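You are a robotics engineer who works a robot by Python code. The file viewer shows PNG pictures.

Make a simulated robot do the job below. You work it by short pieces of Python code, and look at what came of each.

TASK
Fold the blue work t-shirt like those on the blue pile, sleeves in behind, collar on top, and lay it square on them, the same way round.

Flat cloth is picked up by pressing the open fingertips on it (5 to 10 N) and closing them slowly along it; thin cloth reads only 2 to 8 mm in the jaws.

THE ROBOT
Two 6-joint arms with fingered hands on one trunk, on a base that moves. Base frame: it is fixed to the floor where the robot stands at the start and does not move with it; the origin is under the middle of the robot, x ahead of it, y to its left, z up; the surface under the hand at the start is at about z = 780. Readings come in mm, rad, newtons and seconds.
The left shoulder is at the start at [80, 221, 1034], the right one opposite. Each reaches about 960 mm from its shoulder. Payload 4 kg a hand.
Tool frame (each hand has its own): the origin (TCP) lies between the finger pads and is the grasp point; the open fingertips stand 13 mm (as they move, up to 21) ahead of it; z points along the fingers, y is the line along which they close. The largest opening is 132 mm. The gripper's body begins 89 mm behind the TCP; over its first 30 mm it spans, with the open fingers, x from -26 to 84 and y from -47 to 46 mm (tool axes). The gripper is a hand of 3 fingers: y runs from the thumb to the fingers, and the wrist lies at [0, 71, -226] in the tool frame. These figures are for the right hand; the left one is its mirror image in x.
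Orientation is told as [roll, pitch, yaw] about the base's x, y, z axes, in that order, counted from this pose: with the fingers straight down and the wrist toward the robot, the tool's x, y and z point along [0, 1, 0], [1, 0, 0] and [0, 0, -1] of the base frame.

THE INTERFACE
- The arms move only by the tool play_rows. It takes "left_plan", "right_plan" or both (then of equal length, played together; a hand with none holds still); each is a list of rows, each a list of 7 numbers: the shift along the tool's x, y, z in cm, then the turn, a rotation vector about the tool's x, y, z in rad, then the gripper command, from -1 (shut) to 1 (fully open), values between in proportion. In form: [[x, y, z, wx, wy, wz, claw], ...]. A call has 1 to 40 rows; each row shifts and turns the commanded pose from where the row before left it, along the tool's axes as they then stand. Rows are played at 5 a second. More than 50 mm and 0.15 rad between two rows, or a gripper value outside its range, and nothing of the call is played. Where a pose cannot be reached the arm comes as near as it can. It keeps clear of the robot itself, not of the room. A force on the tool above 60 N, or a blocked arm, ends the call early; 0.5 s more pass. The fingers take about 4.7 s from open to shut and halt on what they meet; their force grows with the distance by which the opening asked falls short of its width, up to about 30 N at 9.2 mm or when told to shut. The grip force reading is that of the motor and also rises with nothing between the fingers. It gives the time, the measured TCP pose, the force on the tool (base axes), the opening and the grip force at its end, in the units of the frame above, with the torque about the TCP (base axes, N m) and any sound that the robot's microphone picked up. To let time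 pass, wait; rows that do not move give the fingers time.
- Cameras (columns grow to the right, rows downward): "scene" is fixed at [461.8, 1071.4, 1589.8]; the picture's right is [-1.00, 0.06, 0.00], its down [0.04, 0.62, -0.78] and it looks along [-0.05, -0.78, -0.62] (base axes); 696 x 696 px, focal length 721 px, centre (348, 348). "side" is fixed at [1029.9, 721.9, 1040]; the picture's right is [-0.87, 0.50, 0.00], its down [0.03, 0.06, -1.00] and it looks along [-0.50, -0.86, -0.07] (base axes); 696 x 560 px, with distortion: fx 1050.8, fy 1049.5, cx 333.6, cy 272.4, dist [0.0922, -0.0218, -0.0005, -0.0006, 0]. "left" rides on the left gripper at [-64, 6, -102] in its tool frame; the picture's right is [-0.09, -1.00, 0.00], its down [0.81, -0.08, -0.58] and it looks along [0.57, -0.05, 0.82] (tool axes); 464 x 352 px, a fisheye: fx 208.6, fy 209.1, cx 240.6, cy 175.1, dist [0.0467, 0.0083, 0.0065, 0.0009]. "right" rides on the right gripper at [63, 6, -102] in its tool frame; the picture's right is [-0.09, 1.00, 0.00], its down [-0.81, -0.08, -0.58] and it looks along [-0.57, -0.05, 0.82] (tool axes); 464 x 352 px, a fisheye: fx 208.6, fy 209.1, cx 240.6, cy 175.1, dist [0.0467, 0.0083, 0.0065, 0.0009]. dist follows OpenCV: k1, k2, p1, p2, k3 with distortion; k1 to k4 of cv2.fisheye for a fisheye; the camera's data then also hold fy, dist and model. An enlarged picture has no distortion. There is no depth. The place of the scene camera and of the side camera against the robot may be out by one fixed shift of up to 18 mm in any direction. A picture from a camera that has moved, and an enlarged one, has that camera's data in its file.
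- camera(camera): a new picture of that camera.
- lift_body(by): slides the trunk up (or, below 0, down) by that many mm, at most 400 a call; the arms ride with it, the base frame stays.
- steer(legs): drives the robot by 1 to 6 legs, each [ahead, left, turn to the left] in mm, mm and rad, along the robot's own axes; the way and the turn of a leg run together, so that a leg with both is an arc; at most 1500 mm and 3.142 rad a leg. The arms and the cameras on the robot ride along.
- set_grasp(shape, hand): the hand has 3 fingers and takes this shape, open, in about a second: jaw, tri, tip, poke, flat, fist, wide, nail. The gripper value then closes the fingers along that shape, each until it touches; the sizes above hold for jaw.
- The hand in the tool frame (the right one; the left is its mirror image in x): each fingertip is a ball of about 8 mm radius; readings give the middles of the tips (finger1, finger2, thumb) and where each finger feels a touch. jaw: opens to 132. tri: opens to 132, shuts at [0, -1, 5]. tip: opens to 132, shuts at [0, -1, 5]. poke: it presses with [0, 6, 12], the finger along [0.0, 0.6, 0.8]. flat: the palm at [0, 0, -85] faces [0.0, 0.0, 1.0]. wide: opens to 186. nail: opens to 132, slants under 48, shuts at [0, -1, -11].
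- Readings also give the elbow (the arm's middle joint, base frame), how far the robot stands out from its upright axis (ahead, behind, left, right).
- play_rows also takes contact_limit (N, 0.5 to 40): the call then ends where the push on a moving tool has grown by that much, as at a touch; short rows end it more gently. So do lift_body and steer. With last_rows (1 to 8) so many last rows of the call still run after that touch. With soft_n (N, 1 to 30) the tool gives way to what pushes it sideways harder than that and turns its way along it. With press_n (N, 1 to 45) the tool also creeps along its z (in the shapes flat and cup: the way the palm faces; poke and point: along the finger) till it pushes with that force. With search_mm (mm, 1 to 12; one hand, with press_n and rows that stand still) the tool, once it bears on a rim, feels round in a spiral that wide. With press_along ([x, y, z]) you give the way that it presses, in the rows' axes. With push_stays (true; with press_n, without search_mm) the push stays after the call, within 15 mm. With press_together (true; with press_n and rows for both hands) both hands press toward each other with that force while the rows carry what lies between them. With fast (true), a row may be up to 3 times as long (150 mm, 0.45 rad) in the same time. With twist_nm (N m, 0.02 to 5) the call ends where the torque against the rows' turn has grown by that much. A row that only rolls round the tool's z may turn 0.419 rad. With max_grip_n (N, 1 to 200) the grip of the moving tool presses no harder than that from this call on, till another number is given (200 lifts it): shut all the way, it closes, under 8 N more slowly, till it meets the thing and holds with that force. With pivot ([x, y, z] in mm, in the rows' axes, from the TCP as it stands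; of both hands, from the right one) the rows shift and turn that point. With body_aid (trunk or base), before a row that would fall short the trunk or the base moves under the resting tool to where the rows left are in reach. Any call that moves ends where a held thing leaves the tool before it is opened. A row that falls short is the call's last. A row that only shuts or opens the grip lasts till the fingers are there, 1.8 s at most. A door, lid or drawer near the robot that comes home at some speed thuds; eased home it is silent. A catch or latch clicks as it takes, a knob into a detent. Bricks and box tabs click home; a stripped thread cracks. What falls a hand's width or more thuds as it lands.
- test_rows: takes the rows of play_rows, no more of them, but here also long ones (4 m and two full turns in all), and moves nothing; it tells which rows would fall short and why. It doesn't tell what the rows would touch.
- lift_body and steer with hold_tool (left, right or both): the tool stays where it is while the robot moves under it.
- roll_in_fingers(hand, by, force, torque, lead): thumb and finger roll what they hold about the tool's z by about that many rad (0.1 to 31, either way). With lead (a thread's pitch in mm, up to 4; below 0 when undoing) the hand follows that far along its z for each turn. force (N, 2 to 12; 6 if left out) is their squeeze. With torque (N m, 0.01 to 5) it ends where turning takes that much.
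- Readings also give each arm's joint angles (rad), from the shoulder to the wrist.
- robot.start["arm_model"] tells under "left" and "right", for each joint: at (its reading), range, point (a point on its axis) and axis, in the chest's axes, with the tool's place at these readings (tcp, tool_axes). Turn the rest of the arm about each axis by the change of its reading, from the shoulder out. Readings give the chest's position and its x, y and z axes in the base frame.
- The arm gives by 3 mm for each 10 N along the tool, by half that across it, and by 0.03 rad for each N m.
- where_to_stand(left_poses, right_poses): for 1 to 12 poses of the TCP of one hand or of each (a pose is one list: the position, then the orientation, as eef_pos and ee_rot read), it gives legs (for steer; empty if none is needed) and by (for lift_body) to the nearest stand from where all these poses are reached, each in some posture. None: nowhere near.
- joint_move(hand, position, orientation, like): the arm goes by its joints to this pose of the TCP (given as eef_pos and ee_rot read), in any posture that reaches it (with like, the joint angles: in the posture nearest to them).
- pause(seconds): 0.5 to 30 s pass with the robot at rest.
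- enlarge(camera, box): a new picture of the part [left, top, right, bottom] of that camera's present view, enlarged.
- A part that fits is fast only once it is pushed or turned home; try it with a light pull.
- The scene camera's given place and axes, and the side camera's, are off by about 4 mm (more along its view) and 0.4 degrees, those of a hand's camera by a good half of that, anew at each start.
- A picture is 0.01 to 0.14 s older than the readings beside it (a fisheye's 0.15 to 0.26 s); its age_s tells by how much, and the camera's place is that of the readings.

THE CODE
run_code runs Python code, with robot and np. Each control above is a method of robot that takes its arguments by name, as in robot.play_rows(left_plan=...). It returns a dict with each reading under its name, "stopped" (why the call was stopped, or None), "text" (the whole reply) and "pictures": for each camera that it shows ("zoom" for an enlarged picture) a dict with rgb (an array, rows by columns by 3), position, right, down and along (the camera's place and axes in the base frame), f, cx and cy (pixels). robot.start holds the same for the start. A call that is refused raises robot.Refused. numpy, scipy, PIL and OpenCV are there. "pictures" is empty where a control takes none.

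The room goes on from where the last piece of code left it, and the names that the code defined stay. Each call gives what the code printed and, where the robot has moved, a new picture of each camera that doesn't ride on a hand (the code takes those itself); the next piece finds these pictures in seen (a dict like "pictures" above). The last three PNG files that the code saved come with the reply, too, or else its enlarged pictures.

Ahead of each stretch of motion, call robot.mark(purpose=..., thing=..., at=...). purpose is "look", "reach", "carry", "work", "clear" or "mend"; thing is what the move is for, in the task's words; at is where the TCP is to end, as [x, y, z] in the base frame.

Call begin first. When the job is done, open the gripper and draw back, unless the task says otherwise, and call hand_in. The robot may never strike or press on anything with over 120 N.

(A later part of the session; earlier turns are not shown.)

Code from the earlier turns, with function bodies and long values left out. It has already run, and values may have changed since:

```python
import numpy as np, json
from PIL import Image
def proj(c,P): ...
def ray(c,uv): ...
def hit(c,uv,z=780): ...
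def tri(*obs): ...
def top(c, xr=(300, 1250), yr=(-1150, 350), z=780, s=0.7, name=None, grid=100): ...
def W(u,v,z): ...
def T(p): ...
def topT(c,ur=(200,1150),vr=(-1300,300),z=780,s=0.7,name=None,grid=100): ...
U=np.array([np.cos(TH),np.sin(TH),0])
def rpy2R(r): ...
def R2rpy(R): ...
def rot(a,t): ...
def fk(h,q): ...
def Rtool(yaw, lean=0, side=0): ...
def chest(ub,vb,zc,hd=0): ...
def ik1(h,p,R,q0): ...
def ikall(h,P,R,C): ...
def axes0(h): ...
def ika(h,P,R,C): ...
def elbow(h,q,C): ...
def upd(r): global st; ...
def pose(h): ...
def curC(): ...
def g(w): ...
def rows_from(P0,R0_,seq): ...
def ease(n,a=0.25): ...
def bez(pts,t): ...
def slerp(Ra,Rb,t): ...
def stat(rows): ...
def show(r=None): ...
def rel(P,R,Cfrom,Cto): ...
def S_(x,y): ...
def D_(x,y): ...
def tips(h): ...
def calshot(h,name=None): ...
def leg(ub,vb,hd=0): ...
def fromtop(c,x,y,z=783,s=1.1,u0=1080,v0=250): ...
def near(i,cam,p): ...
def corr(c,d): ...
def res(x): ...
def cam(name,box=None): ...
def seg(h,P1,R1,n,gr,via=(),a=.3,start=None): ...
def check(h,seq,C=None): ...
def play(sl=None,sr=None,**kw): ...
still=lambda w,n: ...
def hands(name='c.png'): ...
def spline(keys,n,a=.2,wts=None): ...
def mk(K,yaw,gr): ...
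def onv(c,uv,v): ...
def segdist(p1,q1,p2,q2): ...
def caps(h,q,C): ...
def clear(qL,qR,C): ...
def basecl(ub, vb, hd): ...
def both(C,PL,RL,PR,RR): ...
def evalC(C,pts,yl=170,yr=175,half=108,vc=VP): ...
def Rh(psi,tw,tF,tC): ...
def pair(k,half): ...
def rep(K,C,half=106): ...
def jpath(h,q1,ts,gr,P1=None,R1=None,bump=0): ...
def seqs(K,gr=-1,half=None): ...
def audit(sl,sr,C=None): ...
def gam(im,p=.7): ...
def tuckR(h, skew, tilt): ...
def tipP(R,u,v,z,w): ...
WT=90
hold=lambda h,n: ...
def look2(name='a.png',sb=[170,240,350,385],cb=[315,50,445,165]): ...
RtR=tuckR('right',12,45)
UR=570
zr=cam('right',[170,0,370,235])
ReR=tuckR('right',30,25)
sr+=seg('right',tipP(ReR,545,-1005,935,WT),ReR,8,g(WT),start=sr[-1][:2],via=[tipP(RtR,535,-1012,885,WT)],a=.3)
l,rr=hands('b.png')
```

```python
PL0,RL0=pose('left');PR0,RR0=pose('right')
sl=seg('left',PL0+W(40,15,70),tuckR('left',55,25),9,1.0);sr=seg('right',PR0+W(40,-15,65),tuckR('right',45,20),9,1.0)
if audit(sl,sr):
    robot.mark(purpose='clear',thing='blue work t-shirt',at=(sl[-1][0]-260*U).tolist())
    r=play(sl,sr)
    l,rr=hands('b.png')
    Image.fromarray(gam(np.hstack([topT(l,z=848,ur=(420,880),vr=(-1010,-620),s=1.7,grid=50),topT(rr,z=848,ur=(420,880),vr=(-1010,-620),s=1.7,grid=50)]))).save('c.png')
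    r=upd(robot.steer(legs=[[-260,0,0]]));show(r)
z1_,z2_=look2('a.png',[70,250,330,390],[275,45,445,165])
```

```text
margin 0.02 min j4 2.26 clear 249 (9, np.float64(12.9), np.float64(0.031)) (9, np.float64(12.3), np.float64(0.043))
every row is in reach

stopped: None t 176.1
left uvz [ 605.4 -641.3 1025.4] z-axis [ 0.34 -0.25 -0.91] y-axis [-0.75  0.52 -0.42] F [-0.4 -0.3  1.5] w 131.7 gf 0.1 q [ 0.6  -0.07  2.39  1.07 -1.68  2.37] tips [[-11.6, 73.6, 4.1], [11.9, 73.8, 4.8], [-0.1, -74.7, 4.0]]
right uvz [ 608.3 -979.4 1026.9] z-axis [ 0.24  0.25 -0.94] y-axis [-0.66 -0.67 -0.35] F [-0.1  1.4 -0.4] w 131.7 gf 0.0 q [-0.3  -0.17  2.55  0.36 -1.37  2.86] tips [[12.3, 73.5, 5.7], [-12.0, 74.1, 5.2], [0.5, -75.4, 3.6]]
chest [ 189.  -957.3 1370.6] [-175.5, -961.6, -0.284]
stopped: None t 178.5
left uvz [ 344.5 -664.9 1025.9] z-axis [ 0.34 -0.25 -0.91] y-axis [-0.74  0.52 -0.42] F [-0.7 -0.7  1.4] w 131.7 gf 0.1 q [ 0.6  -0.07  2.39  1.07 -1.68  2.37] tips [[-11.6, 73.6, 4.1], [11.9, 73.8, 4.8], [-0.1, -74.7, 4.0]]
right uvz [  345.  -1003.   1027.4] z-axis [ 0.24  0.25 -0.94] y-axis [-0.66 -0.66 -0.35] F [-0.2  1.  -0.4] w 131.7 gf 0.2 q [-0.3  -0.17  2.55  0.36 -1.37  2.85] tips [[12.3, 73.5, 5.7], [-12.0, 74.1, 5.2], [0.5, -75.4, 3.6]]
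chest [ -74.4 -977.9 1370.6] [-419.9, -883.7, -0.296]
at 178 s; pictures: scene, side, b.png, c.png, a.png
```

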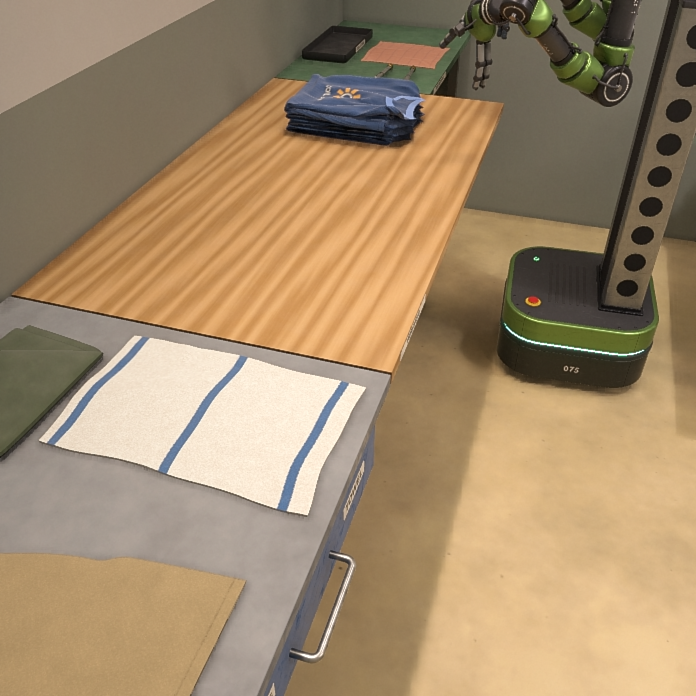

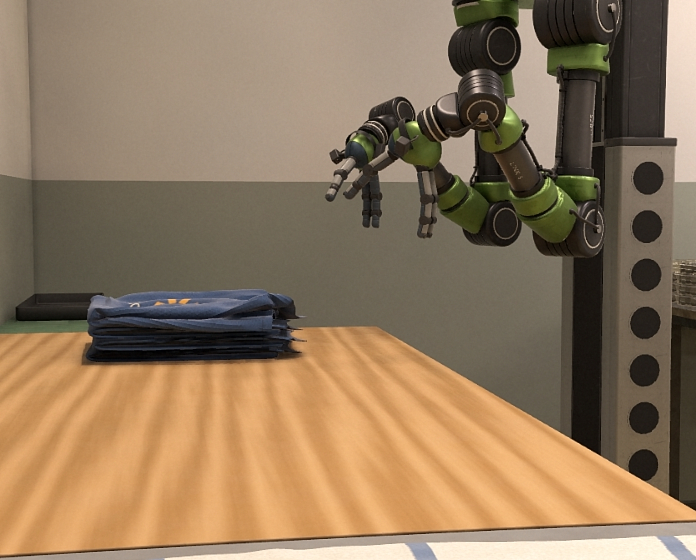

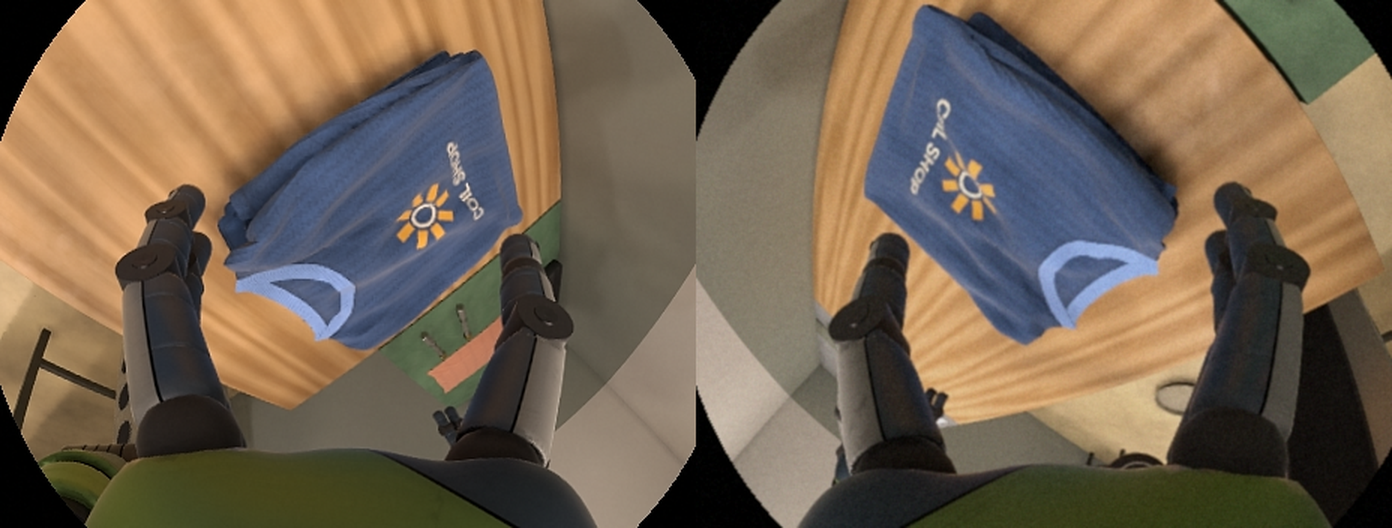

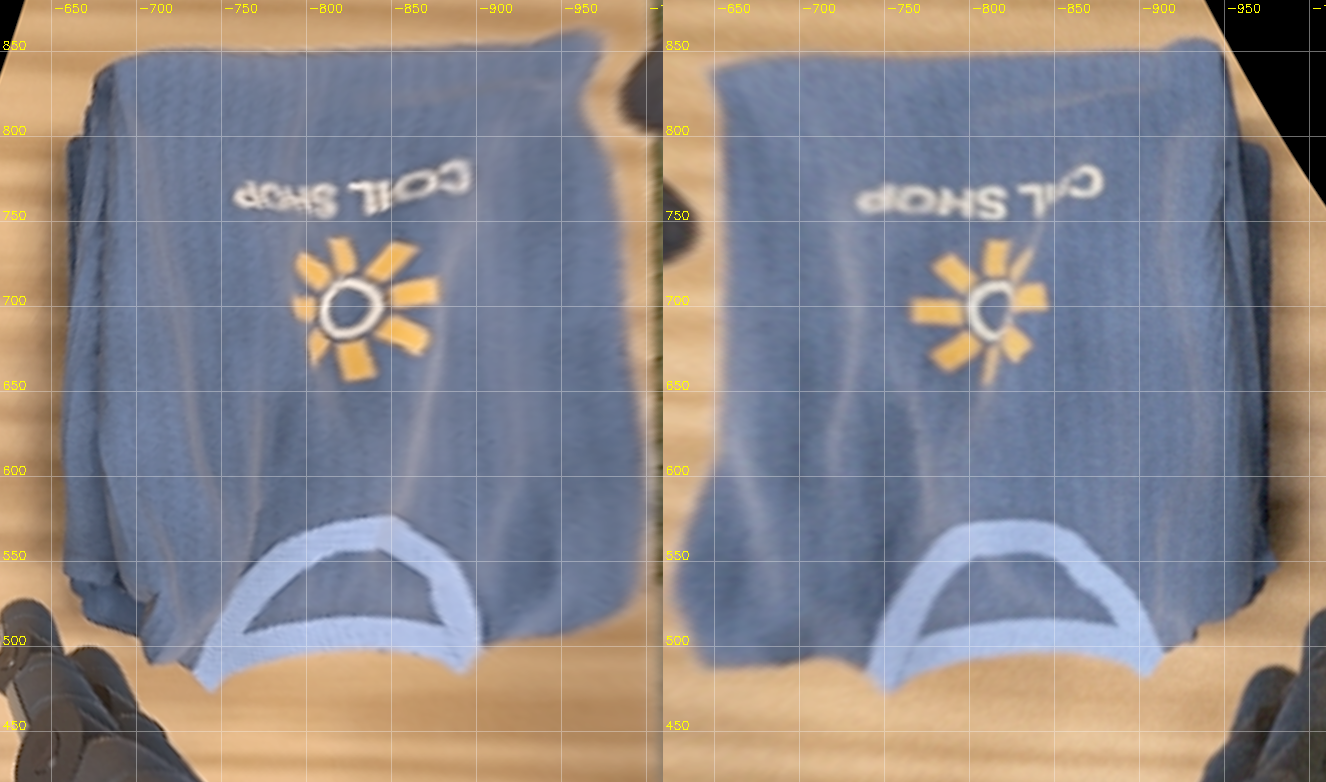

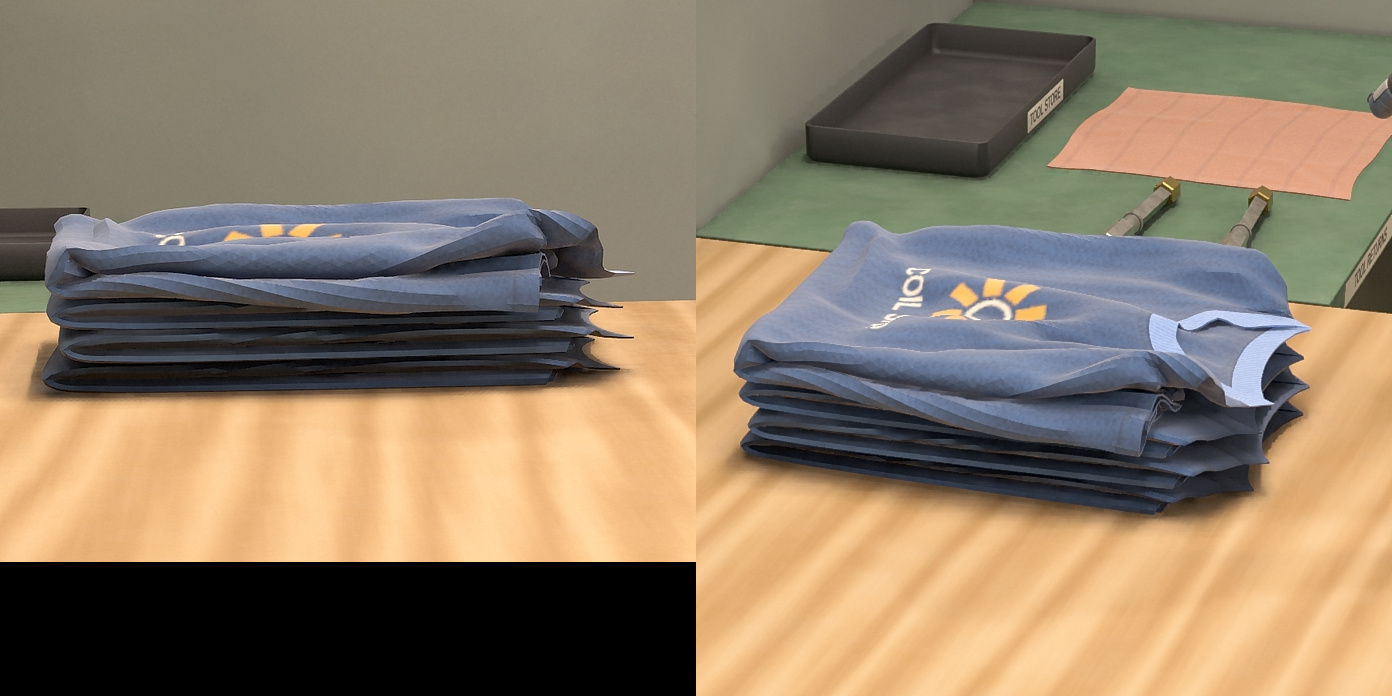

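Request:
hand_in()

```text
Handed in.
```

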